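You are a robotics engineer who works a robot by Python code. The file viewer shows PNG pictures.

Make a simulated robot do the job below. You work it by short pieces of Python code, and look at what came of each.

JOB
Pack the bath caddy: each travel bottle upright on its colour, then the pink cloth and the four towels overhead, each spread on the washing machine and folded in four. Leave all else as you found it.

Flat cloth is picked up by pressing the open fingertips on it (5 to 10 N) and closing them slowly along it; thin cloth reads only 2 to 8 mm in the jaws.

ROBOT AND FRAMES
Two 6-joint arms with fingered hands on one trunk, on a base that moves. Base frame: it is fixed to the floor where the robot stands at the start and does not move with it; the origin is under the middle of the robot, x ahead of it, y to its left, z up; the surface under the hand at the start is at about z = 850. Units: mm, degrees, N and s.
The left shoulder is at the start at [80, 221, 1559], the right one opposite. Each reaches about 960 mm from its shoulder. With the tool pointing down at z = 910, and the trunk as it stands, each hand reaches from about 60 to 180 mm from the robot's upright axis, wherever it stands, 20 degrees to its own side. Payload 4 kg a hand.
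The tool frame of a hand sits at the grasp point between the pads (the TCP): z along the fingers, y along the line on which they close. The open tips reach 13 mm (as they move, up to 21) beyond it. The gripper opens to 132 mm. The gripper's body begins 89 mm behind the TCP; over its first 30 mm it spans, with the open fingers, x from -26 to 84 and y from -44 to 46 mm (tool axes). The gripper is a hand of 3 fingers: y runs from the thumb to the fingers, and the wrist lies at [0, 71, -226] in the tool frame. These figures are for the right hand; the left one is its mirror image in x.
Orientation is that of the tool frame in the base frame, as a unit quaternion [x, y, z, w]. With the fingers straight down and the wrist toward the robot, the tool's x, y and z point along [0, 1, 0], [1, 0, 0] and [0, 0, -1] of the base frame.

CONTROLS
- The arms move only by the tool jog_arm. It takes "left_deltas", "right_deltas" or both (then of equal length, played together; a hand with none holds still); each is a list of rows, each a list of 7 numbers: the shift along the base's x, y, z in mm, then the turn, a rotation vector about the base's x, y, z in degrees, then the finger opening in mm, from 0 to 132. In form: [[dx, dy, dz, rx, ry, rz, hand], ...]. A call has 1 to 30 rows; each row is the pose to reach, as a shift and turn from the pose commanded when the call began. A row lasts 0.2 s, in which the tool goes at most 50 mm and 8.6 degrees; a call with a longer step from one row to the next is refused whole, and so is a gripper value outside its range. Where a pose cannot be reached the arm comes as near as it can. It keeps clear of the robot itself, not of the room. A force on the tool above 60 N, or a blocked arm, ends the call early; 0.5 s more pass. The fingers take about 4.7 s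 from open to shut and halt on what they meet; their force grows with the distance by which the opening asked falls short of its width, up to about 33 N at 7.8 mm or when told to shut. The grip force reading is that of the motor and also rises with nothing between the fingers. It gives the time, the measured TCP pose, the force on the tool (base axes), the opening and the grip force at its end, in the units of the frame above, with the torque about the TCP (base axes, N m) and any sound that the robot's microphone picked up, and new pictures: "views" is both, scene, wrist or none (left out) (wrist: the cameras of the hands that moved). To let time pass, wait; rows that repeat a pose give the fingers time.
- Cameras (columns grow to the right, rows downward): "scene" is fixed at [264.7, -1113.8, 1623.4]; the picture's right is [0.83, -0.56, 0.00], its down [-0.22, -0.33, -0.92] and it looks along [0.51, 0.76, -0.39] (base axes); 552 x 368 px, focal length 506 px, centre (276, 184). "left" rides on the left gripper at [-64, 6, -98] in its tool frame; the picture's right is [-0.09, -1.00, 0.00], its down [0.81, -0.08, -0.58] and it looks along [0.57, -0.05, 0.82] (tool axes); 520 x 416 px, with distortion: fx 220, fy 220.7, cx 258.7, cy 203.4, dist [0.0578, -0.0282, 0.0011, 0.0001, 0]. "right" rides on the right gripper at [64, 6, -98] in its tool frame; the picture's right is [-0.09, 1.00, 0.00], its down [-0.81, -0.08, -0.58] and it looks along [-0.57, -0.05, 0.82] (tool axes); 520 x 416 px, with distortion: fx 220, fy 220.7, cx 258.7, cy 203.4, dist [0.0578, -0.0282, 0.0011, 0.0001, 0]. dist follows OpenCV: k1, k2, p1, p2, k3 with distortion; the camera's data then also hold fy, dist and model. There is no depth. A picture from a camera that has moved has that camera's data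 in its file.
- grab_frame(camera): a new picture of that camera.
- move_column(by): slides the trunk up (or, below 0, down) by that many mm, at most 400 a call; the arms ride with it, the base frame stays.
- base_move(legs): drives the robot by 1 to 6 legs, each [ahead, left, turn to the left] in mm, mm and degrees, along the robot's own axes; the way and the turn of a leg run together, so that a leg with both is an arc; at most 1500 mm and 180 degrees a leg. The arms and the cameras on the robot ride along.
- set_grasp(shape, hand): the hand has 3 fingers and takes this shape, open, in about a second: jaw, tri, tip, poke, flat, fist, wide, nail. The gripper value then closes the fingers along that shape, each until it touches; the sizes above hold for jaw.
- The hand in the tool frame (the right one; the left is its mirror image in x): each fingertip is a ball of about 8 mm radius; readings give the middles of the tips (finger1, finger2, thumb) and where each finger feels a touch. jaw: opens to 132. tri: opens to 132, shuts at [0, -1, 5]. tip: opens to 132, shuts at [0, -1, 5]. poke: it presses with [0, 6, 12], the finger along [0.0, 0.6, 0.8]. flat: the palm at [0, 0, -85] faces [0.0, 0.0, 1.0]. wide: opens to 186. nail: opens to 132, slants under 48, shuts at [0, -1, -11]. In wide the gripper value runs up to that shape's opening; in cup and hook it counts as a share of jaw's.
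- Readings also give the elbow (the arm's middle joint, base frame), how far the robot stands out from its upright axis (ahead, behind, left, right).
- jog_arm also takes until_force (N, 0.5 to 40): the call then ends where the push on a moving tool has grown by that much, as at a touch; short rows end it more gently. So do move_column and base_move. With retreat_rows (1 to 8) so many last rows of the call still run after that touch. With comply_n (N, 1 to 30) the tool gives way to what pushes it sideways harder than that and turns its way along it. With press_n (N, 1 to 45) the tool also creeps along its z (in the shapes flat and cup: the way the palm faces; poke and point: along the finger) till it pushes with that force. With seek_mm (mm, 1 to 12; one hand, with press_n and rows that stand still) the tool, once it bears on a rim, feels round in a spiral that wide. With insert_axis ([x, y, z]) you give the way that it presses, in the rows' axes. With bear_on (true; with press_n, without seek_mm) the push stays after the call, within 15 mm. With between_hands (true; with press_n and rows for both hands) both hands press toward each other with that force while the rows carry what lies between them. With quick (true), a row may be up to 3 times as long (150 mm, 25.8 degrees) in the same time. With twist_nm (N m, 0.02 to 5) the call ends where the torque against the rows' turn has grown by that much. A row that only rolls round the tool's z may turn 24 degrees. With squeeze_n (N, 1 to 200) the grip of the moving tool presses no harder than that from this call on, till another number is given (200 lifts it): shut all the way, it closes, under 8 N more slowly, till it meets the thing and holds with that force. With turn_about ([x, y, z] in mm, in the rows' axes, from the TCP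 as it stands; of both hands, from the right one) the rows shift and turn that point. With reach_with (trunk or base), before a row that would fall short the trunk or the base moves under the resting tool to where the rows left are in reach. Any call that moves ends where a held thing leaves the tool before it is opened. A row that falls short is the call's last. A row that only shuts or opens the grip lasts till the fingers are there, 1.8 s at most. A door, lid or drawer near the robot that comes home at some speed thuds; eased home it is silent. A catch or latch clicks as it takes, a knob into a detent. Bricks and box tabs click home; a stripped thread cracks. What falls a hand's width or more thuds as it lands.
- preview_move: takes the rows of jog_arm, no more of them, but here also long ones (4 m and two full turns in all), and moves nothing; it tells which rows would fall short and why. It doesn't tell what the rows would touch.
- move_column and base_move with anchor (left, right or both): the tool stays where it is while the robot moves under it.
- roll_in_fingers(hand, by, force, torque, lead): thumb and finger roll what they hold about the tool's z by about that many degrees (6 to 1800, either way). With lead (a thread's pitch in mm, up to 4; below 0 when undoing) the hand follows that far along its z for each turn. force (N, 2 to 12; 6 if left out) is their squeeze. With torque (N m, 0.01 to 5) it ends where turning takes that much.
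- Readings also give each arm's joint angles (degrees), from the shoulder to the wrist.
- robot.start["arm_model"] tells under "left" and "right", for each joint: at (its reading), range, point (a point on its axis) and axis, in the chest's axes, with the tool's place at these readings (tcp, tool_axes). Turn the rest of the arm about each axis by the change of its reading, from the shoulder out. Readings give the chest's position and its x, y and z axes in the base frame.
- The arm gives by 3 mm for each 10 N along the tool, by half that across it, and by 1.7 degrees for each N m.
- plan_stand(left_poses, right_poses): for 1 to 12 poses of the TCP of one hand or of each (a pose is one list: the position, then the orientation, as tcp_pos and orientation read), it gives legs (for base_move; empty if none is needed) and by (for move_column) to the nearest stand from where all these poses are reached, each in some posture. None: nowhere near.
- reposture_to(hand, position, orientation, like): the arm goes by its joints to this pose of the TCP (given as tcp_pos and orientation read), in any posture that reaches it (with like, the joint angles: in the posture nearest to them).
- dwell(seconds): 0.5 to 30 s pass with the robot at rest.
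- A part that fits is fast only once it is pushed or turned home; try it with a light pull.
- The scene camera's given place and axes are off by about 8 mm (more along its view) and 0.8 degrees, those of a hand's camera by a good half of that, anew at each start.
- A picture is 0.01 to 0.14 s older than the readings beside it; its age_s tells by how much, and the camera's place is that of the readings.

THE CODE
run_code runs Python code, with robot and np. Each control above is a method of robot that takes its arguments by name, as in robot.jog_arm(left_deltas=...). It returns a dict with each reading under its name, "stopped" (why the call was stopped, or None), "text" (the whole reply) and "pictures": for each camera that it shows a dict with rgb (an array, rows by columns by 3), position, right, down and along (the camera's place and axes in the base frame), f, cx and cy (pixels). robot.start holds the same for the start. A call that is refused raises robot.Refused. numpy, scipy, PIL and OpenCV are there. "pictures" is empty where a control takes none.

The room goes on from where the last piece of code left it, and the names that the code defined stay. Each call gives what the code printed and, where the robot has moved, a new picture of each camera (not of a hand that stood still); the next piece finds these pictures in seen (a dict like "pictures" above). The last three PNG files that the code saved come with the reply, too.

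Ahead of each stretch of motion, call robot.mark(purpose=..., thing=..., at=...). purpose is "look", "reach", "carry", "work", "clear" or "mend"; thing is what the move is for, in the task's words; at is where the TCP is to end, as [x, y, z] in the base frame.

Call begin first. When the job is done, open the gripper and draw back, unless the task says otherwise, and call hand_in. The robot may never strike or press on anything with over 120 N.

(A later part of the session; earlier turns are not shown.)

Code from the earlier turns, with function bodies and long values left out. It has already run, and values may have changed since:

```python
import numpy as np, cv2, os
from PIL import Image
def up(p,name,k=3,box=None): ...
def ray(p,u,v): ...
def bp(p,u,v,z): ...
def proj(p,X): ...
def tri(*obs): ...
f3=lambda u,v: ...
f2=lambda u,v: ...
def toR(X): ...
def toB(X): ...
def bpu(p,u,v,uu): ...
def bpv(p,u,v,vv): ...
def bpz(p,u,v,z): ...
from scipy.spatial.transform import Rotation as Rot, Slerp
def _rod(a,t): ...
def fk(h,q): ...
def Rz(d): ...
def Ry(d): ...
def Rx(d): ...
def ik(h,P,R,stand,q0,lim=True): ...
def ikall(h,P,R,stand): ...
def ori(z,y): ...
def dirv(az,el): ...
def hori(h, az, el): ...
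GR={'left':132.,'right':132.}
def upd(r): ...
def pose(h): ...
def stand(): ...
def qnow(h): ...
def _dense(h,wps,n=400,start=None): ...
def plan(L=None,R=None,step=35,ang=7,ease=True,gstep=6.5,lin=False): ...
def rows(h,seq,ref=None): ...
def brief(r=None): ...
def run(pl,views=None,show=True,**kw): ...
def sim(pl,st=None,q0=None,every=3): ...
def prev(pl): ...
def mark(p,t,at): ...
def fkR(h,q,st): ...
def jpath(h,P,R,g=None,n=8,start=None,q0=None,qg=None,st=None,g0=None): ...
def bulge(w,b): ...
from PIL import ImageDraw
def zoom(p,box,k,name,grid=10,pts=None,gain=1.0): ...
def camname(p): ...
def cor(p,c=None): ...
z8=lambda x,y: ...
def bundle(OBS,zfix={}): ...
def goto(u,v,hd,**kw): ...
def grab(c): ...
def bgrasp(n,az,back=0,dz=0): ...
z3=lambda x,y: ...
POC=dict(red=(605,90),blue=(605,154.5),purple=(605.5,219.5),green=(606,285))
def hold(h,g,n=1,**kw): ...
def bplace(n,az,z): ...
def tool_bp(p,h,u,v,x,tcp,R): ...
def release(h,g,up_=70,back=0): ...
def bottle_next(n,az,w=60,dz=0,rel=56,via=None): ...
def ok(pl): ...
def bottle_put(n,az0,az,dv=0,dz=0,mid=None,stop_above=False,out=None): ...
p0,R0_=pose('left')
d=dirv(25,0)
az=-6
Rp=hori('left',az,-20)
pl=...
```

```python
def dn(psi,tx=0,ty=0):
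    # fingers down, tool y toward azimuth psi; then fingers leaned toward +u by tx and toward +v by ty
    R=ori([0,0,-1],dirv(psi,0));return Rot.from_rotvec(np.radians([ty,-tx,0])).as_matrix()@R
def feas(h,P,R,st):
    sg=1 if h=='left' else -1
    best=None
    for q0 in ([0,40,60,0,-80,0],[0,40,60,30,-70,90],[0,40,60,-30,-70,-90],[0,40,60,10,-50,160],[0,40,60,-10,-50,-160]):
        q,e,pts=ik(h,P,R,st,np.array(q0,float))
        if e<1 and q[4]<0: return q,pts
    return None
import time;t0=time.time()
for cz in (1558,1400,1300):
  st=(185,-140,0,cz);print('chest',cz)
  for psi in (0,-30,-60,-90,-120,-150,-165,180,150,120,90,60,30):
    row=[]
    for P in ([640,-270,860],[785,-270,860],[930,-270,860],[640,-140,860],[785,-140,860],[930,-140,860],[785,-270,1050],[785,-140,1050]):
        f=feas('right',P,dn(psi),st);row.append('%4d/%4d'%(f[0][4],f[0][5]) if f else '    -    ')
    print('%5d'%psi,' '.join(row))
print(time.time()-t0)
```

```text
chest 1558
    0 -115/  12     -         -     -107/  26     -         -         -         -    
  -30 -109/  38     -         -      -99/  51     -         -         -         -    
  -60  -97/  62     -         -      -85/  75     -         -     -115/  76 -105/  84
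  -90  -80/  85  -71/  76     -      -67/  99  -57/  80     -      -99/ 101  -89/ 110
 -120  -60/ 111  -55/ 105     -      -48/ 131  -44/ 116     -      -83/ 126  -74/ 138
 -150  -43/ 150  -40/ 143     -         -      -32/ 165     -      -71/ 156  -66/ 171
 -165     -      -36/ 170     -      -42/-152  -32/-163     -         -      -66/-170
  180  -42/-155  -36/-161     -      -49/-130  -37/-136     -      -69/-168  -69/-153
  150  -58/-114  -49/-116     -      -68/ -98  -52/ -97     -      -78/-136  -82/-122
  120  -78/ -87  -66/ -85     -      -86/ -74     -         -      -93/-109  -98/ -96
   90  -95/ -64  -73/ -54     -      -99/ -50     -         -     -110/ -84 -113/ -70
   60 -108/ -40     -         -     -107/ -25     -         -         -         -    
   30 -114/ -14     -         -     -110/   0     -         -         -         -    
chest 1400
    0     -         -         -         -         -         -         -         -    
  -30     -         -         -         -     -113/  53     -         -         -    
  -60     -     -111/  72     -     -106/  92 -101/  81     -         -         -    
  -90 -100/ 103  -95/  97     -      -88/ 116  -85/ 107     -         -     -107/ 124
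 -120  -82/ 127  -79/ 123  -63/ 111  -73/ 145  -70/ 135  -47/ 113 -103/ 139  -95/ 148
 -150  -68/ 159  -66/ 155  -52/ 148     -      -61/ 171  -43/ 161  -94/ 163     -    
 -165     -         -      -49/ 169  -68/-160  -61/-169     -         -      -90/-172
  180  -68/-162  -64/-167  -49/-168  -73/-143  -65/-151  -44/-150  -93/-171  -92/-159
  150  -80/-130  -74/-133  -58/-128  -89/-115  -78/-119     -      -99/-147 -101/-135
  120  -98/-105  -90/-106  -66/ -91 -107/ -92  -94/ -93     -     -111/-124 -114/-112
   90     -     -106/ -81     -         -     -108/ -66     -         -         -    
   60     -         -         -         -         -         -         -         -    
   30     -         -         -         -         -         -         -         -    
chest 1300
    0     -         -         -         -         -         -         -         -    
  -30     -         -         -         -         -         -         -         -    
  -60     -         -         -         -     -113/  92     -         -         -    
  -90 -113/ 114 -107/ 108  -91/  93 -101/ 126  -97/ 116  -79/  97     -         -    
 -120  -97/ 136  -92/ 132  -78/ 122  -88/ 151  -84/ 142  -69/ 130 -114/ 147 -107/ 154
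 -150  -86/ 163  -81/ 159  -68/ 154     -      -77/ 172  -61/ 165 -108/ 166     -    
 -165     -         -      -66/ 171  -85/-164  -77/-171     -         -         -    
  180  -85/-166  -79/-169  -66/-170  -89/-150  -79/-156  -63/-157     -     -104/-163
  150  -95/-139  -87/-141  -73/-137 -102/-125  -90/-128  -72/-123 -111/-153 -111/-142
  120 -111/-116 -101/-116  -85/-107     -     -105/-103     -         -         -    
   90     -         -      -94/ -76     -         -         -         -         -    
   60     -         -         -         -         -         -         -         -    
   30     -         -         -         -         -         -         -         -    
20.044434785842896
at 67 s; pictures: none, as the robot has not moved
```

```python
PK=dict(NL=np.array([625.2,8.1]),FL=np.array([928.6,18.1]),NR=np.array([640.3,-288.6]),FR=np.array([945.7,-286.4]))
ml=(PK['NL']+PK['FL'])/2;mr=(PK['NR']+PK['FR'])/2;e=(ml-mr)/np.linalg.norm(ml-mr)
pL=ml-e*35;pR=mr+e*35;print(pL,pR)
STW=(175,-137,0,1400)
for h,P,sg in (('left',pL,1),('right',pR,-1)):
    for psi,d,z,tx in ((153,0,865,0),(158,0,865,0),(148,0,1030,0),(148,40,1020,0),(148,-100,880,20),(148,-100,880,35),(148,100,880,-20)):
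        q,e_,pts=ik(h,[P[0]+d,P[1],z],dn(sg*psi,tx),STW,np.array([0,40,60,10,-60,150.]));print(h,psi,d,z,tx,q.round(0),round(e_,1),pts[2].round(0),pts[4].round(0))
for P,psi,ty in (([740,-137,865],90,0),([740,-137,1030],90,0),([725,130,1060],90,0),([725,260,890],90,-30),([885,130,1060],100,0),([885,260,890],90,-30),([885,260,890],100,-20)):
    q,e_,pts=ik('left',P,dn(psi,0,ty),STW,np.array([0,40,60,30,-80,100.]));print(P,psi,q.round(0),round(e_,1),pts[2].round(0),pts[4].round(0))
p,R=pose('left');GR['left']=47
off=np.array([175-162.4,-137+21.3,-158.5])
tL=np.array([*pL,930])-off;tR=np.array([*pR,930])-off
a=(p+[4,0,72],R)
wl=[(a[0],R,47)]+bulge(jpath('left',tL,dn(153),45,start=a,qg=[0,20,90,10,-60,155],g0=47),[25,0,40])
wr=[(None,None,None)]+jpath('right',tR,dn(-153),45,qg=[0,20,90,10,-60,155])
pl=plan(L=wl,R=wr,ang=8);pl['left']=[(p,R,47)]+pl['left'];pl['right']=[(*pose('right'),GR['right'])]+pl['right']
sim(pl);print(ok(pl))
```

```text
[778.8 -21.8] [ 791.1 -252.6]
left 153 0 865 0 [ -9.  13.  90.  13. -66. 161.] 0.0 [ 379.   64. 1045.] [ 716.   10. 1091.]
left 158 0 865 0 [-10.  13.  91.   9. -65. 167.] 0.0 [ 377.   63. 1045.] [ 713.    5. 1091.]
left 148 0 1030 0 [ -8.  23. 106.  15. -92. 162.] 0.0 [ 433.   58. 1069.] [ 719.   16. 1256.]
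left 148 40 1020 0 [ -8.  27.  97.  15. -87. 160.] 0.0 [ 458.   56. 1084.] [ 759.   16. 1246.]
left 148 -100 880 20 [-13. -13. 116.  12. -47. 154.] 0.0 [ 213.   94. 1026.] [ 545.   16. 1072.]
left 148 -100 880 35 [-16. -20. 115.  12. -25. 148.] 0.0 [ 169.  108. 1034.] [ 500.   16. 1030.]
left 148 100 880 -20 [ -6.  50.  33.  20. -67. 153.] 0.0 [ 566.   51. 1191.] [ 900.   16. 1113.]
right 153 0 865 0 [ -9.  15.  88.  13. -65. 160.] 0.0 [ 391. -337. 1049.] [ 728. -285. 1091.]
right 158 0 865 0 [-10.  15.  88.   9. -64. 167.] 0.0 [ 389. -336. 1049.] [ 726. -279. 1091.]
right 148 0 1030 0 [ -8.  24. 104.  15. -91. 161.] 0.0 [ 442. -331. 1074.] [ 731. -290. 1256.]
right 148 40 1020 0 [ -7.  29.  94.  16. -86. 160.] 0.0 [ 467. -330. 1090.] [ 771. -290. 1246.]
right 148 -100 880 20 [-13. -11. 115.  13. -48. 153.] 0.0 [ 225. -365. 1025.] [ 558. -290. 1072.]
right 148 -100 880 35 [-15. -18. 114.  14. -25. 147.] 0.0 [ 180. -378. 1032.] [ 513. -290. 1030.]
right 148 100 880 -20 [ -6.  59.  16.  21. -59. 149.] 0.0 [ 594. -323. 1239.] [ 912. -290. 1112.]
[740, -137, 865] 90 [-17.  20.  81.  38. -88. 110.] 0.0 [ 413.   35. 1062.] [ 740.  -66. 1091.]
[740, -137, 1030] 90 [ -17.   28.   98.   40. -107.  126.] 0.0 [ 454.   22. 1086.] [ 740.  -66. 1256.]
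[725, 130, 1060] 90 [  13.   22.  106.   50. -116.  109.] 67.9 [ 427.  123. 1067.] [ 712.  188. 1248.]
[725, 260, 890] 90 [  36.   49.   20.   56. -116.   57.] 29.3 [ 504.  267. 1184.] [ 751.  449. 1029.]
[885, 130, 1060] 100 [  11.   47.   67.   43. -109.  106.] 0.0 [ 552.  139. 1176.] [ 873.  200. 1286.]
[885, 260, 890] 90 [  29.   58.   12.   59. -101.   58.] 63.3 [ 551.  248. 1235.] [ 822.  398. 1084.]
[885, 260, 890] 100 [ 27.  59.  12.  54. -93.  66.] 35.7 [ 559.  240. 1241.] [ 836.  382. 1095.]
left 19 rows
   0 [601. 218. 935.] q [ 35. -21.  85.  79. -77. -10.] err 0.0 dq 0 elb [ 160.  141. 1195.] wr [ 398.  310. 1012.]
   3 [ 610.  218. 1005.] q [ 33. -25. 103.  74. -79.   7.] err 0.0 dq 9 elb [ 139.  131. 1203.] wr [ 411.  311. 1094.]
   6 [653. 218. 992.] q [ 24. -16. 104.  62. -79.  41.] err 0.0 dq 11 elb [ 184.  174. 1187.] wr [ 495.  312. 1141.]
   9 [688. 218. 998.] q [ 15.  -6. 103.  49. -81.  73.] err 0.0 dq 10 elb [ 244.  200. 1182.] wr [ 575.  293. 1192.]
   12 [ 719.  203. 1021.] q [  7.   4. 101.  36. -81. 105.] err 0.0 dq 11 elb [ 305.  208. 1187.] wr [ 643.  251. 1240.]
   15 [ 746.  157. 1055.] q [ -2.  11.  99.  23. -79. 136.] err 0.0 dq 11 elb [ 352.  197. 1199.] wr [ 686.  189. 1281.]
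   18 [ 766.   94. 1088.] q [ -9.  16.  98.  12. -76. 163.] err 0.0 dq 5 elb [ 380.  178. 1209.] wr [ 703.  126. 1314.]
right 19 rows
   0 [ 680. -190. 1271.] q [ 18. -18. 131.  79. -76.  29.] err 0.0 dq 0 elb [ 168. -217. 1190.] wr [ 481. -316. 1292.]
   3 [ 683. -190. 1265.] q [ 17. -17. 132.  77. -76.  34.] err 0.0 dq 5 elb [ 172. -220. 1189.] wr [ 485. -315. 1298.]
   6 [ 717. -190. 1184.] q [ 12. -11. 124.  65. -75.  57.] err 0.0 dq 8 elb [ 213. -235. 1183.] wr [ 535. -302. 1284.]
   9 [ 736. -191. 1126.] q [  7.  -4. 117.  52. -75.  84.] err 0.0 dq 9 elb [ 258. -243. 1182.] wr [ 585. -281. 1283.]
   12 [ 748. -186. 1091.] q [  2.   4. 110.  38. -75. 111.] err 0.0 dq 9 elb [ 306. -243. 1187.] wr [ 635. -251. 1289.]
   15 [ 761. -166. 1083.] q [ -4.  11. 102.  24. -75. 140.] err 0.0 dq 10 elb [ 353. -234. 1198.] wr [ 681. -209. 1301.]
   18 [ 779. -137. 1088.] q [ -8.  17.  96.  12. -75. 163.] err 0.0 dq 4 elb [ 391. -219. 1213.] wr [ 716. -169. 1314.]
True
at 67 s; pictures: scene
```

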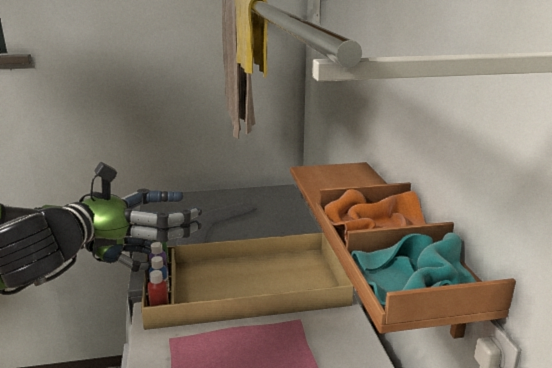

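```python
BOX={'wm':([540,-435,0],[1092,165,850]),'dry':([532,200,0],[1094,808,852]),'wall':([1143,-2000,0],[1300,2000,3000]),
'cadR':([570,51,850],[1068,61,911]),'cadL':([570,312,850],[1068,322,911]),'cadF':([570,51,850],[640,322,911]),'cadB':([1060,51,850],[1068,322,911]),
'bottles':([584,69,850],[627,310,978]),'shelf':([942,-395,1143],[1143,220,1161]),'lip':([942,-395,1143],[950,-32,1182]),
'div1':([950,-40,1160],[1143,-32,1210]),'div2':([950,-218,1160],[1143,-210,1210]),'div3':([947,-395,1160],[1143,-387,1210]),
'rod':([826,-490,1537],[853,900,1564]),'brk':([792,-480,1515],[1143,-440,1540]),'yellow':([822,15,1410],[858,270,1565]),'taupe':([820,278,1218],[858,605,1565])}
def hand_spheres(h,w):
    m=1 if h=='right' else -1;S=[]
    for x in (-12,12):
        S+=[(x,w/2+8,5,8),(x,w*.36+26.5,-16,10),(x,w*.25+34,-35,10),(x,47+(w-38)*.15,-52,13),(x,40,-75,13)]
    S+=[(0,-w/2-8.5,4,8),(0,-(w*.36+20),-21,10),(0,-(51+(w-38)*.17),-50,13),(0,-40,-78,13)]
    S+=[(0,-15,-112,31),(0,15,-112,31),(0,20,-150,42),(0,45,-190,42),(0,71,-226,58),(m*68,6,-104,22),(m*45,6,-115,14)]
    return np.array(S,float)
def spheres(h,p,R,w,pts):
    S=hand_spheres(h,w);C=S[:,:3]@R.T+p;r=S[:,3]
    fa=np.array([pts[2]+(pts[4]-pts[2])*t for t in np.linspace(0,1,7)]);ua=np.array([pts[1]+(pts[2]-pts[1])*t for t in np.linspace(0,1,6)])
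    return np.vstack([C,fa,ua]),np.r_[r,[65,60,55,45,45,48,55],[65]*6]
def clear(pl,st=None,q0=None,skip=(),thr=25,start=None):
    st=st or stand();SP={};res={}
    for h in ('left','right'):
        seq=pl.get(h)
        if seq is None:
            if st!=stand(): continue
            seq=[(*pose(h),GR[h])]*len(next(iter(pl.values())))
        q=qnow(h) if q0 is None else np.array(q0[h],float);SP[h]=[];emax=0;qs=[]
        for i,(p,R,g) in enumerate(seq):
            q,e,pts=ik(h,p,R,st,q);emax=max(emax,e);qs.append(q);C,r=spheres(h,p,R,g,pts);SP[h].append((C,r))
            if h not in pl: continue
            for n,(lo,hi) in BOX.items():
                if n in skip: continue
                d=np.linalg.norm(np.maximum(np.maximum(np.array(lo)-C,C-np.array(hi)),0),axis=1)-r;k=d.argmin()
                if d[k]<res.get((h,n),(thr,))[0]: res[(h,n)]=(round(float(d[k])),'row',i,'sph',int(k))
        qs=np.array(qs)
        if h in pl: print(h,len(seq),'rows ikerr',round(emax,1),'qmin',qs.min(0).round(0),'qmax',qs.max(0).round(0),'maxdq',np.abs(np.diff(qs,axis=0)).max().round() if len(qs)>1 else 0)
    if len(SP)==2:
        d=[(np.linalg.norm(a[0][:,None]-b[0][None],axis=2)-a[1][:,None]-b[1][None]).min() for a,b in zip(SP['left'],SP['right'])]
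        print('arm-arm',round(min(d)),'row',int(np.argmin(d)))
    print(res)
wl=[(a[0],R,47)]+[(p_+np.array([10,0,55])*np.sin(np.pi*((i+1)/8)**.6),r_,g_) for i,(p_,r_,g_) in enumerate(bulge(jpath('left',tL,dn(153),45,start=a,qg=[0,20,90,10,-60,155],g0=47),[25,0,25]))]
pl=plan(L=wl,R=wr,ang=8);pl['left']=[(p,R,47)]+pl['left'];pl['right']=[(*pose('right'),GR['right'])]+pl['right']
clear({h:v[3:] for h,v in pl.items()});print(ok(pl))
```

```text
left 16 rows ikerr 0.0 qmin [ -9. -25.  98.  12. -85.   9.] qmax [ 33.  16. 110.  74. -76. 163.] maxdq 14.0
right 16 rows ikerr 0.0 qmin [ -8. -17.  96.  12. -76.  34.] qmax [ 17.  17. 132.  77. -75. 163.] maxdq 10.0
arm-arm 155 row 15
{('left', 'bottles'): (16, 'row', 0, 'sph', 5)}
True
at 67 s; pictures: scene
```

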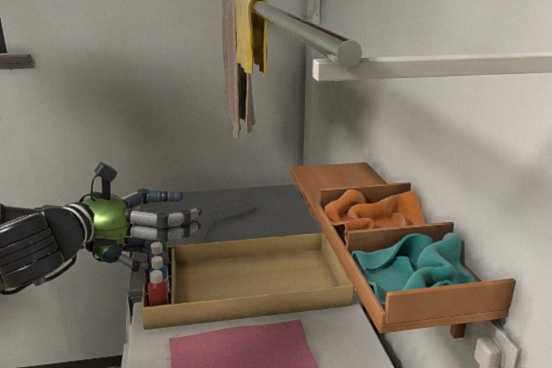

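```python
mark('clear','purple travel bottle',tL)
r=run(pl,show=False,squeeze_n=200)
print(r['stopped'])
if not r['stopped']:
    mark('reach','pink cloth',[*pL,930])
    r=goto(175,-137,0)
    r=upd(robot.move_column(by=-158));brief(r)
L7=grab('left');R7=grab('right');S7=grab('scene')
up(S7,'a.png',2,(100,150,400,368))
```

```text
None
t 74.2 stopped None stand [ 171.1 -138.2    0.  1558.5]
  left [ 778.8  -23.2 1088.2] z [-0.0, 0.0, -1.0] y [-0.89, 0.46, 0.0] w 46.4 gf 0.1 F [ 0.  -0.1 -0.3] q [ -9.  16.  99.  12. -76. 163.]
  right [ 790.6 -253.7 1088.7] z [0.0, -0.0, -1.0] y [-0.89, -0.45, 0.0] w 44.3 gf 0.0 F [ 0.5  0.3 -0.6] q [ -9.  17.  97.  12. -76. 163.]
t 76.6 stopped None stand [ 171.1 -138.4    0.  1400.1]
  left [779.1 -25.1 930.8] z [0.0, 0.0, -1.0] y [-0.89, 0.46, 0.0] w 46.4 gf 0.0 F [ 0.1  0.2 -0.2] q [ -9.  16.  99.  12. -76. 163.]
  right [ 790.8 -255.3  931.1] z [0.0, -0.0, -1.0] y [-0.89, -0.45, 0.0] w 44.3 gf 0.0 F [0.4 0.2 0.1] q [ -9.  17.  97.  12. -76. 163.]
at 77 s; pictures: scene, right, left, a.png
```

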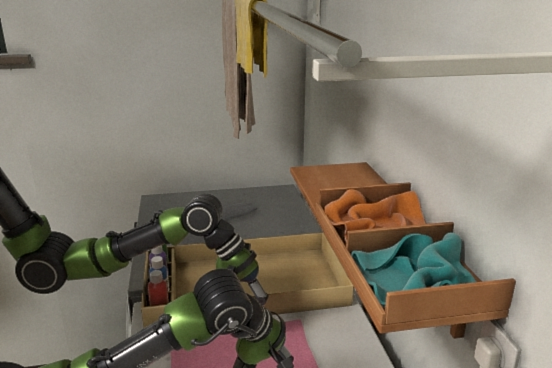

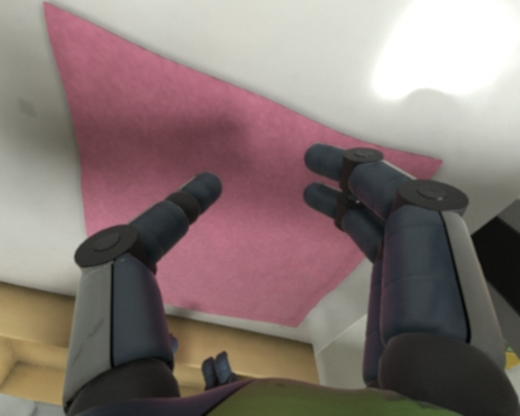

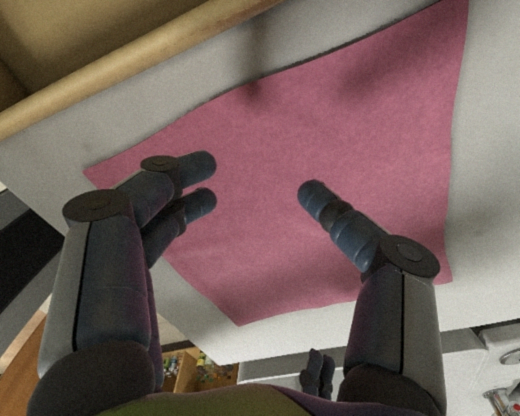

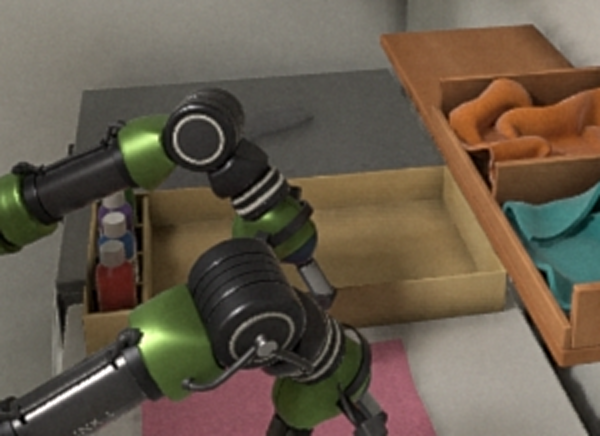

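```python
def top(p,z=853,box=(520,1100,-460,100),k=1.5,grid=50,pts=None,gain=1.0):
    # rows: far (high u) at top; columns: left (high v) at left
    us=np.arange(box[1],box[0],-1/k);vs=np.arange(box[3],box[2],-1/k)
    UU,VV=np.meshgrid(us,vs,indexing='ij');X=toB(np.stack([UU.ravel(),VV.ravel(),np.full(UU.size,z)],1));c=cor(p)
    dep=(X-c['position'])@c['along'];px=proj(c,X)
    rr=np.linalg.norm(np.cross(X-c['position'],c['along']),axis=1)/np.maximum(dep,1e-6)
    px[(dep<=0)|(rr>1.65)]=-10
    im=cv2.remap(p['rgb'],px[:,0].reshape(UU.shape).astype(np.float32),px[:,1].reshape(UU.shape).astype(np.float32),cv2.INTER_CUBIC)
    I=Image.fromarray(np.clip(im.astype(float)*gain,0,255).astype(np.uint8));d=ImageDraw.Draw(I)
    xy=lambda u,v:((box[3]-v)*k,(box[1]-u)*k)
    if grid:
        for u in range(int(np.ceil(box[0]/grid))*grid,box[1],grid):
            d.text((2,xy(u,0)[1]-5),str(u),fill=(255,255,0))
            for v in range(int(np.ceil(box[2]/grid))*grid,box[3],grid):
                x,y=xy(u,v);d.line([(x-2,y),(x+2,y)],fill=(0,255,255));d.line([(x,y-2),(x,y+2)],fill=(0,255,255))
        for v in range(int(np.ceil(box[2]/grid))*grid,box[3],grid): d.text((xy(0,v)[0]-10,2),str(v),fill=(255,255,0))
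    for q in (pts or []):
        x,y=xy(q[0],q[1]);d.ellipse([x-4,y-4,x+4,y+4],outline=(255,255,0))
    return I
def side(ims,name):
    W=sum(i.width for i in ims);H=max(i.height for i in ims);O=Image.new('RGB',(W,H));x=0
    for i in ims: O.paste(i,(x,0));x+=i.width
    O.save(name)
side([top(p,box=(580,1000,-340,80),k=2,pts=list(PK.values())+[pL,pR]) for p in (L7,R7)],'a.png')
```

```text
at 77 s; pictures: a.png
```

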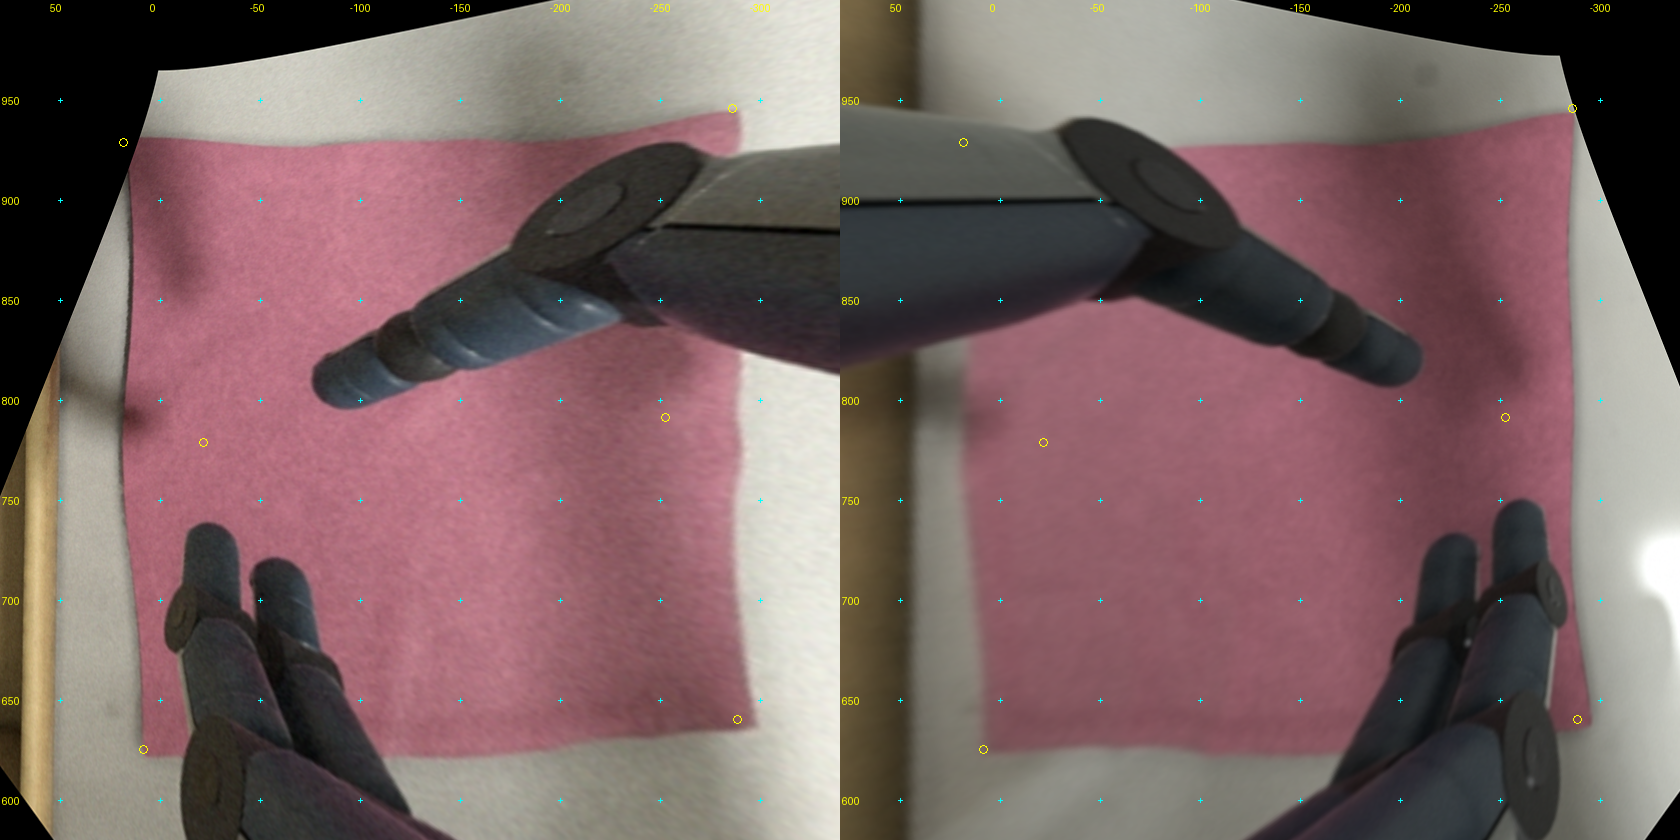

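```python
def pinch(hs,w0,press=7,dw=4.5,n0=5,views='wrist',extra=2):
    gs=[w0]*n0+list(np.arange(w0-dw,3.5,-dw))+[0]*extra
    r=upd(robot.jog_arm(**{h+'_deltas':[[0,0,0,0,0,0,float(g)] for g in gs] for h in hs},press_n=press,squeeze_n=200,**({'views':views} if views else {})))
    for h in hs: GR[h]=0
    brief(r)
    for h in hs: print(h,'tips',r[h+'_fingertips'])
    return r
pL=np.array([776,-16.]);pR=np.array([786.5,-254.])
mark('reach','pink cloth',[*pL,866])
r=run(plan(L=[([*pL,871],dn(155),46)],R=[([*pR,871],dn(-155),46)],step=22))
mark('work','pink cloth',[*pL,865])
r=pinch(['left','right'],46)
```

```text
t 78.0 stopped None stand [ 171.1 -138.4    0.  1400.2]
  left [775.2 -15.6 870.6] z [0.0, 0.0, -1.0] y [-0.91, 0.42, -0.0] w 46.4 gf 0.1 F [ 0.3 -0.1  0. ] q [ -9.  13.  93.  11. -67. 163.]
  right [ 786.5 -253.7  870.6] z [-0.0, -0.0, -1.0] y [-0.9, -0.43, 0.0] w 45.0 gf 0.0 F [ 0.3  0.6 -0.3] q [ -9.  15.  90.  11. -66. 163.]
   | left joints allow a turn about the tool's z of: [100.0, 0.0]
   | right joints allow a turn about the tool's z of: [0.0, -100.0]
t 84.9 stopped None stand [ 171.1 -138.4    0.  1400.2]
  left [775.5 -15.2 863.4] z [0.0, -0.0, -1.0] y [-0.91, 0.42, -0.0] w 9.5 gf 33.1 F [-1.  -0.1  6.6] q [ -8.  13.  92.  12. -66. 162.]
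  right [ 785.6 -253.5  863.9] z [0.0, -0.0, -1.0] y [-0.9, -0.43, 0.0] w 12.0 gf 33.4 F [-1.1 -0.2  6.8] q [ -9.  15.  89.  11. -65. 163.]
   | left joints allow a turn about the tool's z of: [100.0, 0.0]
   | right joints allow a turn about the tool's z of: [0.0, -100.0]
left tips [[-12.2, 5.2, 1.3], [10.9, 6.7, 3.0], [0.0, -6.1, 0.8]]
right tips [[11.8, 7.8, 2.9], [-12.0, 8.3, 3.0], [0.3, -9.4, 1.1]]
at 85 s; pictures: scene, right, left
```

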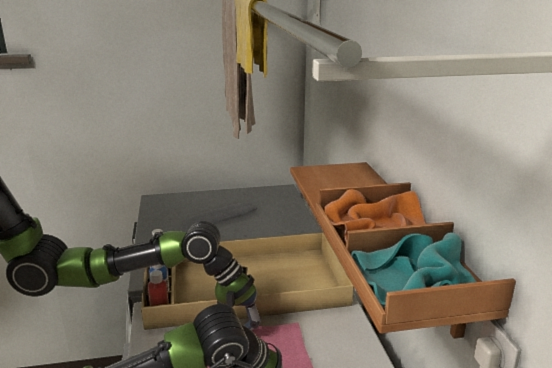

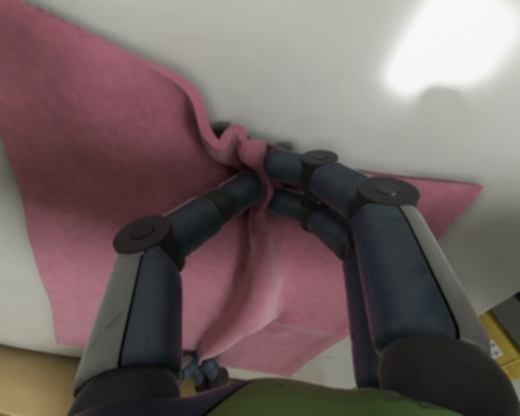

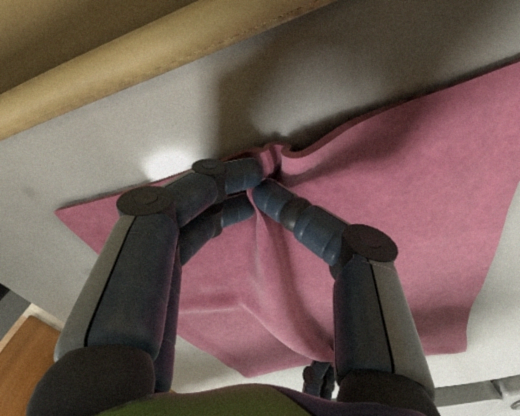

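```python
a,b=pose('left')[0],pose('right')[0]
pl=plan(L=[(a+[2,0,25],dn(155)),([800,a[1]+1,960],dn(153)),([822,a[1]+2,1022],dn(152))],R=[(b+[2,0,25],dn(-155)),([803,b[1]-1,960],dn(-153)),([822,b[1]-2,1022],dn(-152))],step=18)
clear(pl,skip=('wm',))
if ok(pl):
    r=run(pl,views='both')
```

```text
left 11 rows ikerr 0.0 qmin [ -8.  13.  92.  11. -86. 162.] qmax [ -7.  28.  97.  13. -67. 163.] maxdq 3.0
right 11 rows ikerr 0.0 qmin [ -9.  15.  89.  11. -86. 163.] qmax [ -8.  28.  96.  13. -66. 164.] maxdq 2.0
arm-arm 164 row 0
{}
t 87.8 stopped None stand [ 171.1 -138.4    0.  1400.2]
  left [ 821.7  -13.8 1018.7] z [-0.0, 0.0, -1.0] y [-0.88, 0.47, 0.0] w 8.9 gf 33.3 F [ 0.4 -0.6 -1.2] q [ -7.  27.  98.  13. -87. 163.]
  right [ 822.1 -255.9 1019. ] z [-0.0, 0.0, -1.0] y [-0.89, -0.47, -0.0] w 11.8 gf 33.2 F [ 0.2  1.3 -0.5] q [ -8.  27.  98.  13. -86. 164.]
   | left joints allow a turn about the tool's z of: [70.0, -10.0]
   | right joints allow a turn about the tool's z of: [10.0, -70.0]
at 88 s; pictures: scene, right, left
```

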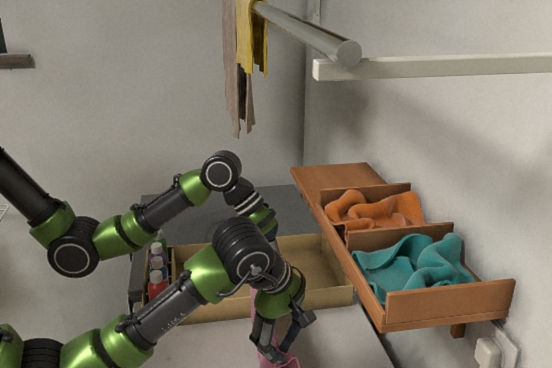

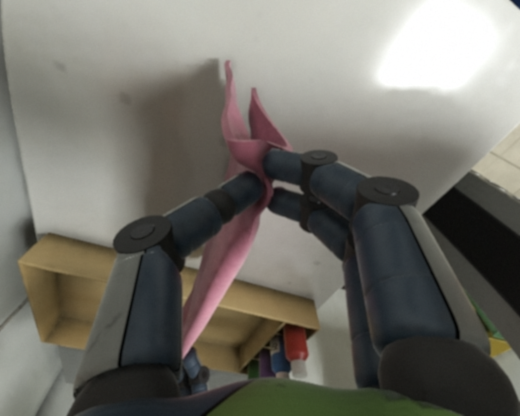

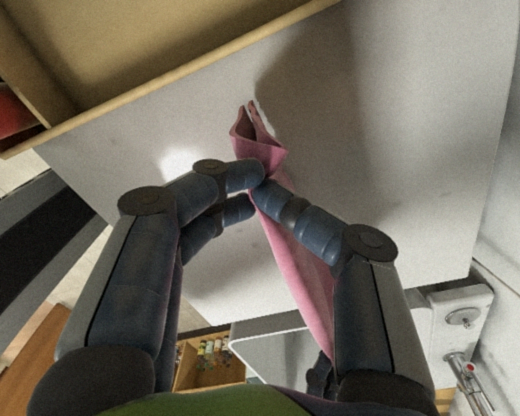

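```python
vl,vr=-16,-258
W=[(800,992,3),(750,935,12),(700,892,22),(662,874,25)]
pl=plan(L=[([u,vl,z],dn(153,t)) for u,z,t in W],R=[([u,vr,z],dn(-153,t)) for u,z,t in W],step=16)
clear(pl)
if ok(pl):
    r=run(pl,views='both')
```

```text
left 15 rows ikerr 0.0 qmin [-14. -18.  97.   7. -85. 159.] qmax [ -7.  26. 117.  13. -37. 163.] maxdq 5.0
right 15 rows ikerr 0.0 qmin [-15. -18.  97.   6. -85. 159.] qmax [ -8.  26. 117.  13. -37. 164.] maxdq 5.0
arm-arm 166 row 0
{('left', 'wm'): (6, 'row', 14, 'sph', 5), ('left', 'bottles'): (4, 'row', 14, 'sph', 19), ('left', 'cadR'): (25, 'row', 14, 'sph', 3), ('left', 'cadF'): (25, 'row', 14, 'sph', 3), ('right', 'wm'): (6, 'row', 14, 'sph', 0)}
t 93.0 stopped None stand [ 171.1 -138.4    0.  1400.2]
  left [661.9 -15.8 874. ] z [0.42, -0.0, -0.91] y [-0.81, 0.45, -0.38] w 8.7 gf 33.6 F [ 0.1 -0.3 -1.2] q [-15. -18. 118.   7. -37. 160.]
  right [ 662.5 -257.7  874.1] z [0.42, 0.0, -0.91] y [-0.81, -0.46, -0.38] w 11.8 gf 32.7 F [ 0.8  0.8 -0.2] q [-15. -18. 118.   6. -37. 161.]
   | left joints allow a turn about the tool's z of: [120.0, 0.0]
   | right joints allow a turn about the tool's z of: [0.0, -120.0]
at 93 s; pictures: scene, right, left
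```

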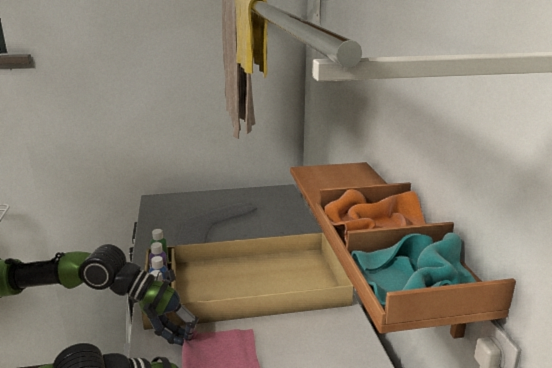

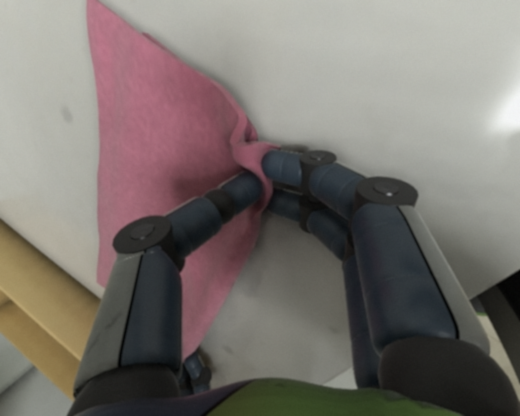

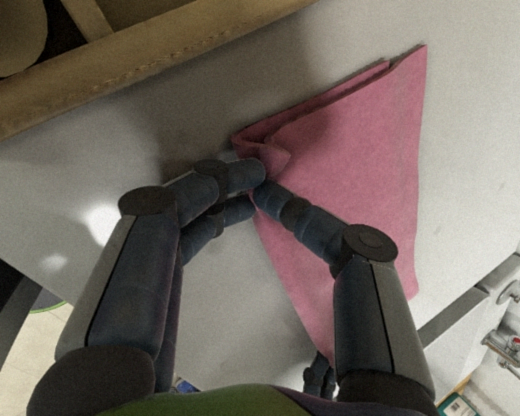

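```python
a,Ra=pose('left');b,Rb=pose('right')
pl=plan(L=[(a+[0,-1,3],Ra,26),(a+[4,-10,35],Ra,36),([705,-85,945],dn(125,8),50),([738,-137,950],dn(92),60)],
        R=[(b+[0,0,3],Rb,26),(b+[2,-3,35],Rb,36),([690,-330,965],dn(-148,15),44),([720,-395,990],dn(-145,10),46)],step=25,gstep=9)
clear(pl)
if ok(pl):
    mark('reach','pink cloth',[738,-137,868])
    r=run(pl,views='both');L8=r['pictures']['left'];L8['_n']='left';R8=r['pictures']['right'];R8['_n']='right'
    side([top(p,z=857,box=(580,900,-340,80),k=2) for p in (L8,R8)],'a.png')
```

```text
left 15 rows ikerr 0.0 qmin [-17. -18.  92.   5. -97. 120.] qmax [-14.  22. 122.  38. -37. 162.] maxdq 9.0
right 15 rows ikerr 0.0 qmin [-15. -18. 117.   6. -86. 140.] qmax [ 12.   6. 126.  30. -37. 161.] maxdq 7.0
arm-arm 150 row 10
{('left', 'wm'): (4, 'row', 1, 'sph', 5), ('left', 'cadR'): (24, 'row', 2, 'sph', 3), ('left', 'cadF'): (24, 'row', 2, 'sph', 3), ('left', 'bottles'): (4, 'row', 1, 'sph', 19), ('right', 'wm'): (4, 'row', 1, 'sph', 0)}
t 97.8 stopped None stand [ 171.1 -138.4    0.  1400.2]
  left [ 738.6 -137.3  950.5] z [0.0, -0.0, -1.0] y [-0.04, 1.0, -0.0] w 60.0 gf 0.1 F [ 0.2  0.1 -0.5] q [-17.  22.  93.  38. -97. 120.]
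  right [ 720.4 -395.3  989.4] z [0.17, 0.0, -0.98] y [-0.81, -0.57, -0.14] w 42.6 gf 0.1 F [-0.   0.1 -0.3] q [ 12.   6. 120.  30. -86. 140.]
   | left joints allow a turn about the tool's z of: [30.0, -50.0]
   | right joints allow a turn about the tool's z of: [30.0, -50.0]
at 98 s; pictures: scene, right, left, a.png
```

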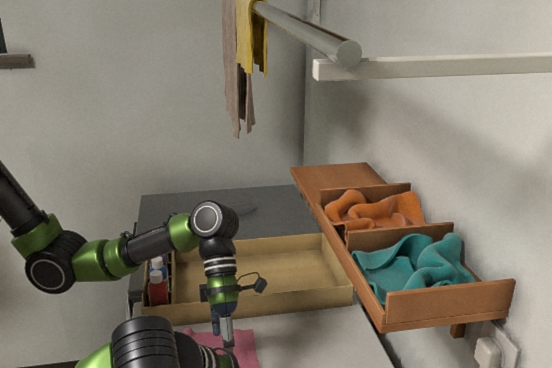

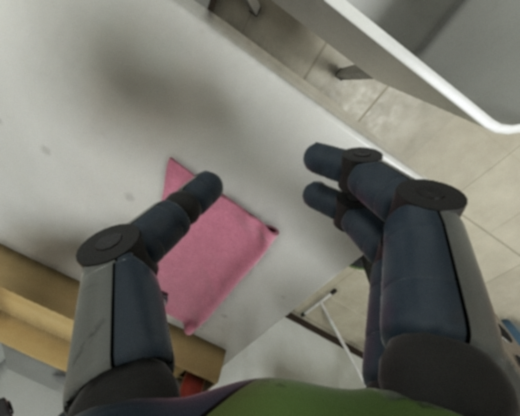

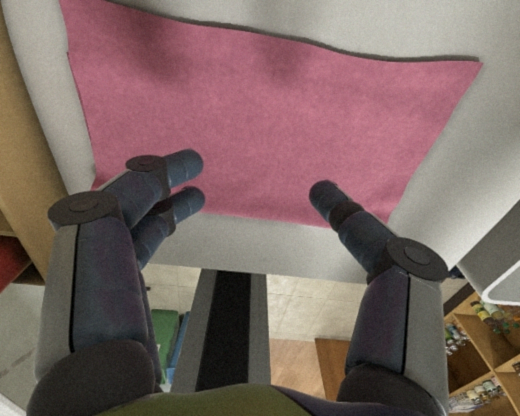

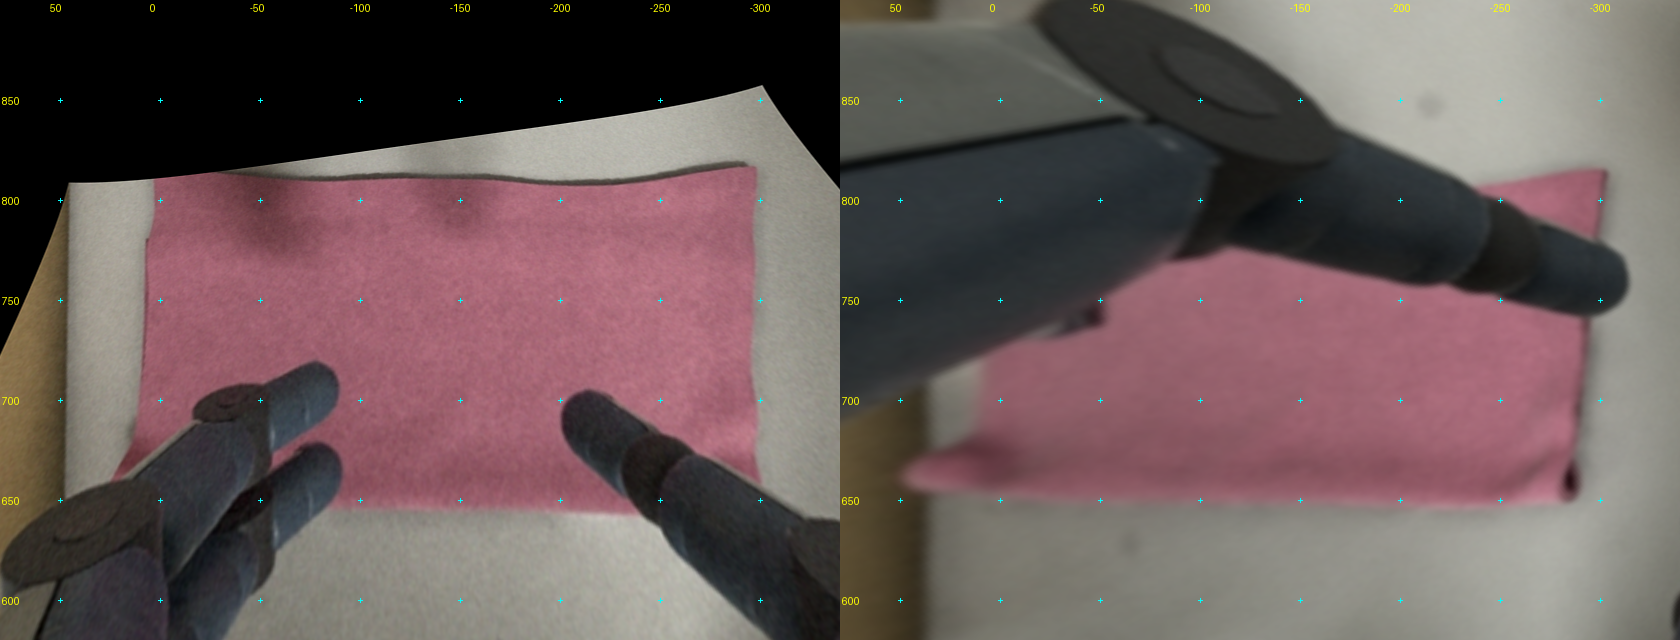

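```python
print(os.listdir('pics')[-8:], len(os.listdir('pics')))
zoom(R8,(150,140,300,290),6,'a.png',gain=1.2)
zoom(L8,(40,0,520,200),3,'b.png',grid=20,gain=1.2)
S8=r['pictures']['scene'];zoom(S8,(170,300,290,368),8,'c.png')
```

```text
['001_scene.json', '000_right.json', '043_scene.png', '031_right.json', '019_scene.png', '045_right.png', '069_right.png', '061_left.png'] 252
at 98 s; pictures: a.png, b.png, c.png
```

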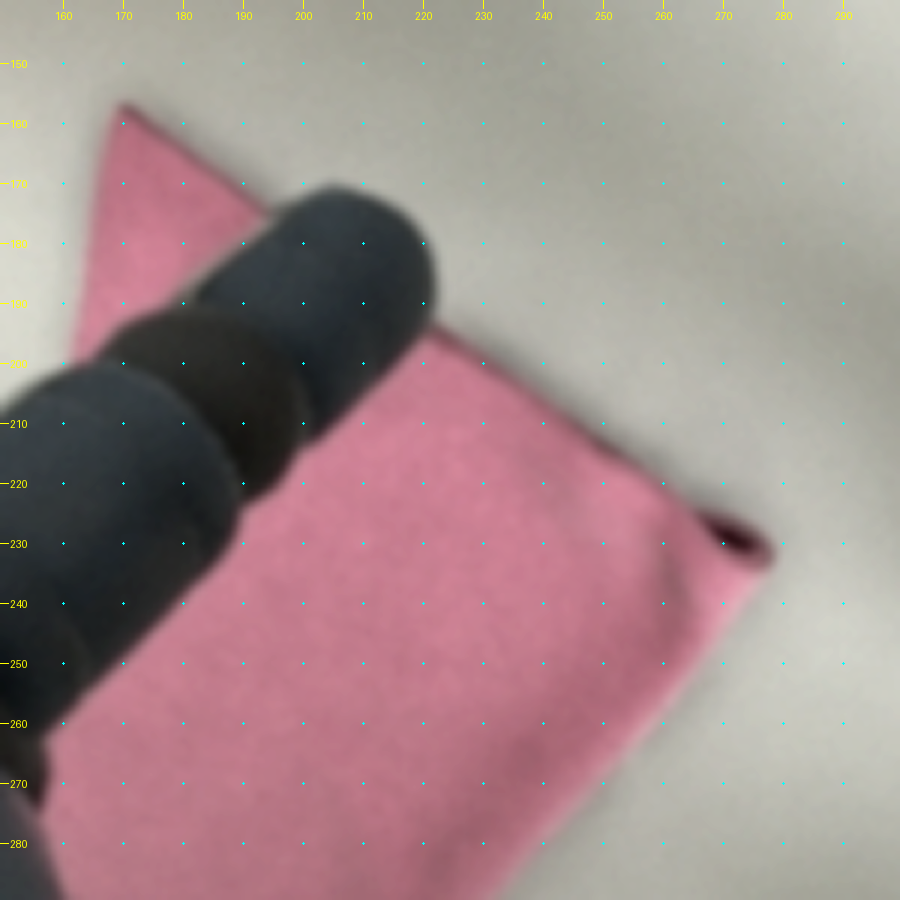

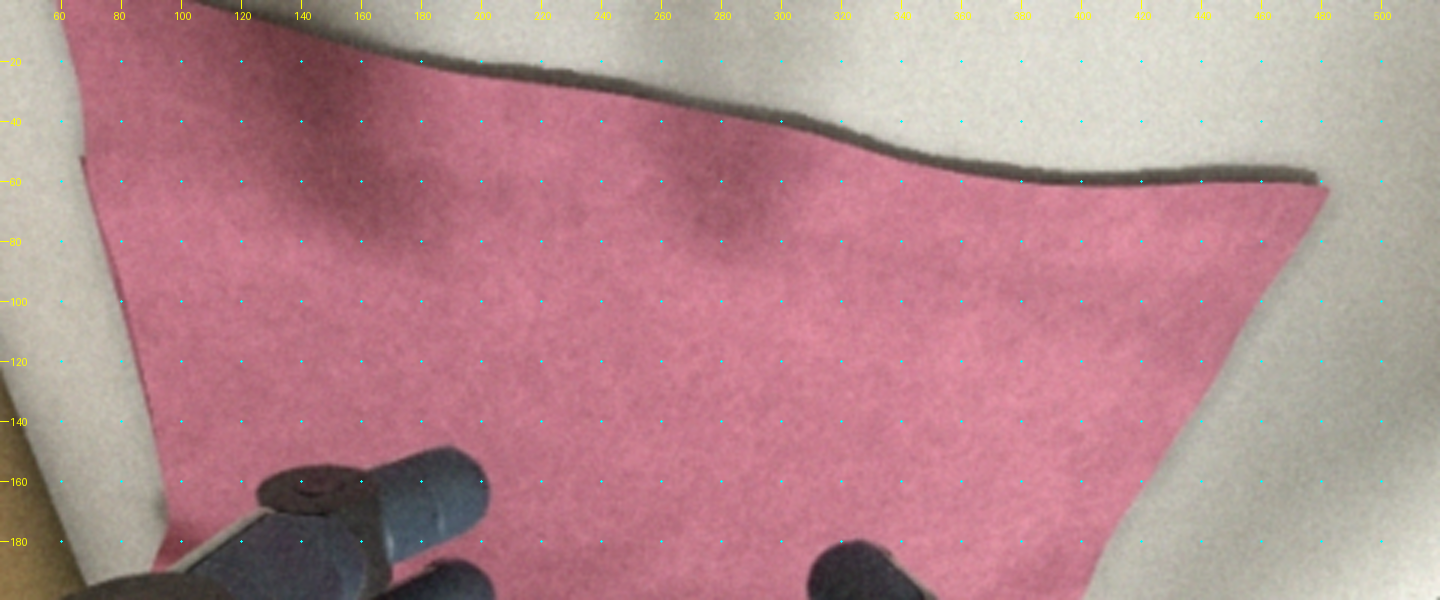

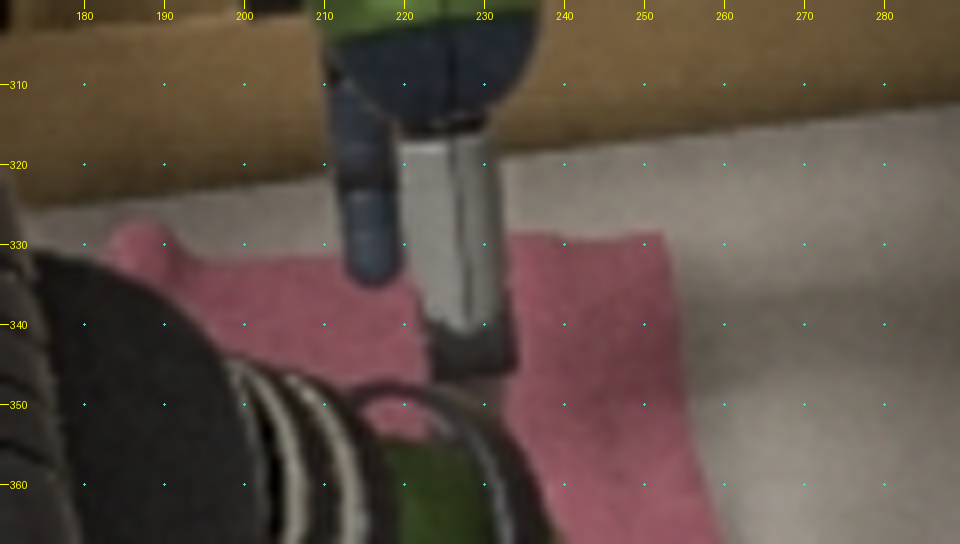

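```python
import json,glob
fs=sorted(glob.glob('pics/*_left.json'));print(fs[-8:]);print(open(fs[-1]).read()[:600])
def load(f):
    d=json.load(open(f));p={k:(np.array(v) if isinstance(v,list) else v) for k,v in d.items()};p['rgb']=np.array(Image.open(f[:-5]+'.png').convert('RGB'));p['_n']=f.split('_')[-1][:-5];return p
for f in fs[-12:]:
    try: p=load(f);print(f,toR(p['position']))
    except Exception as e: print(f,e)
```

```text
['pics/066_left.json', 'pics/067_left.json', 'pics/069_left.json', 'pics/070_left.json', 'pics/072_left.json', 'pics/073_left.json', 'pics/075_left.json', 'pics/076_left.json']
{"position": [683.9, -438.3, 1048.8], "right": [-0.2767, -0.961, 0.003], "down": [-0.7862, 0.2282, 0.5743], "along": [-0.5525, 0.1565, -0.8187], "f": 220.0, "cx": 258.7, "cy": 203.4, "fy": 220.7, "dist": [0.0578, -0.0282, 0.0011, 0.0001, 0], "model": "radial", "age_s": 0.025}
pics/055_left.json [ 532.6  230.8 1028.9]
pics/057_left.json [ 532.6  230.8 1028.9]
pics/061_left.json [ 803.2   33.3 1029.3]
pics/064_left.json [ 803.2   33.3 1029.3]
pics/066_left.json [796.9  44.4 961.8]
pics/067_left.json [796.9  44.4 961.8]
pics/069_left.json [ 846.2   44.8 1117. ]
pics/070_left.json [ 846.5   44.9 1116.9]
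pics/072_left.json [642.1  43.5 973.1]
pics/073_left.json [642.1  43.5 973.1]
pics/075_left.json [ 801.9 -129.2 1048.8]
pics/076_left.json [ 801.9 -129.2 1048.8]
at 98 s; pictures: none, as the robot has not moved
```

```python
side([top(load('pics/%s.json'%n),z=853,box=(580,1000,-340,80),k=2,pts=list(PK.values())) for n in ('067_left','067_right')],'a.png')
side([top(load('pics/%s.json'%n),z=855,box=(580,900,-340,80),k=2) for n in ('073_left','073_right')],'b.png')
```

```text
at 98 s; pictures: a.png, b.png
```

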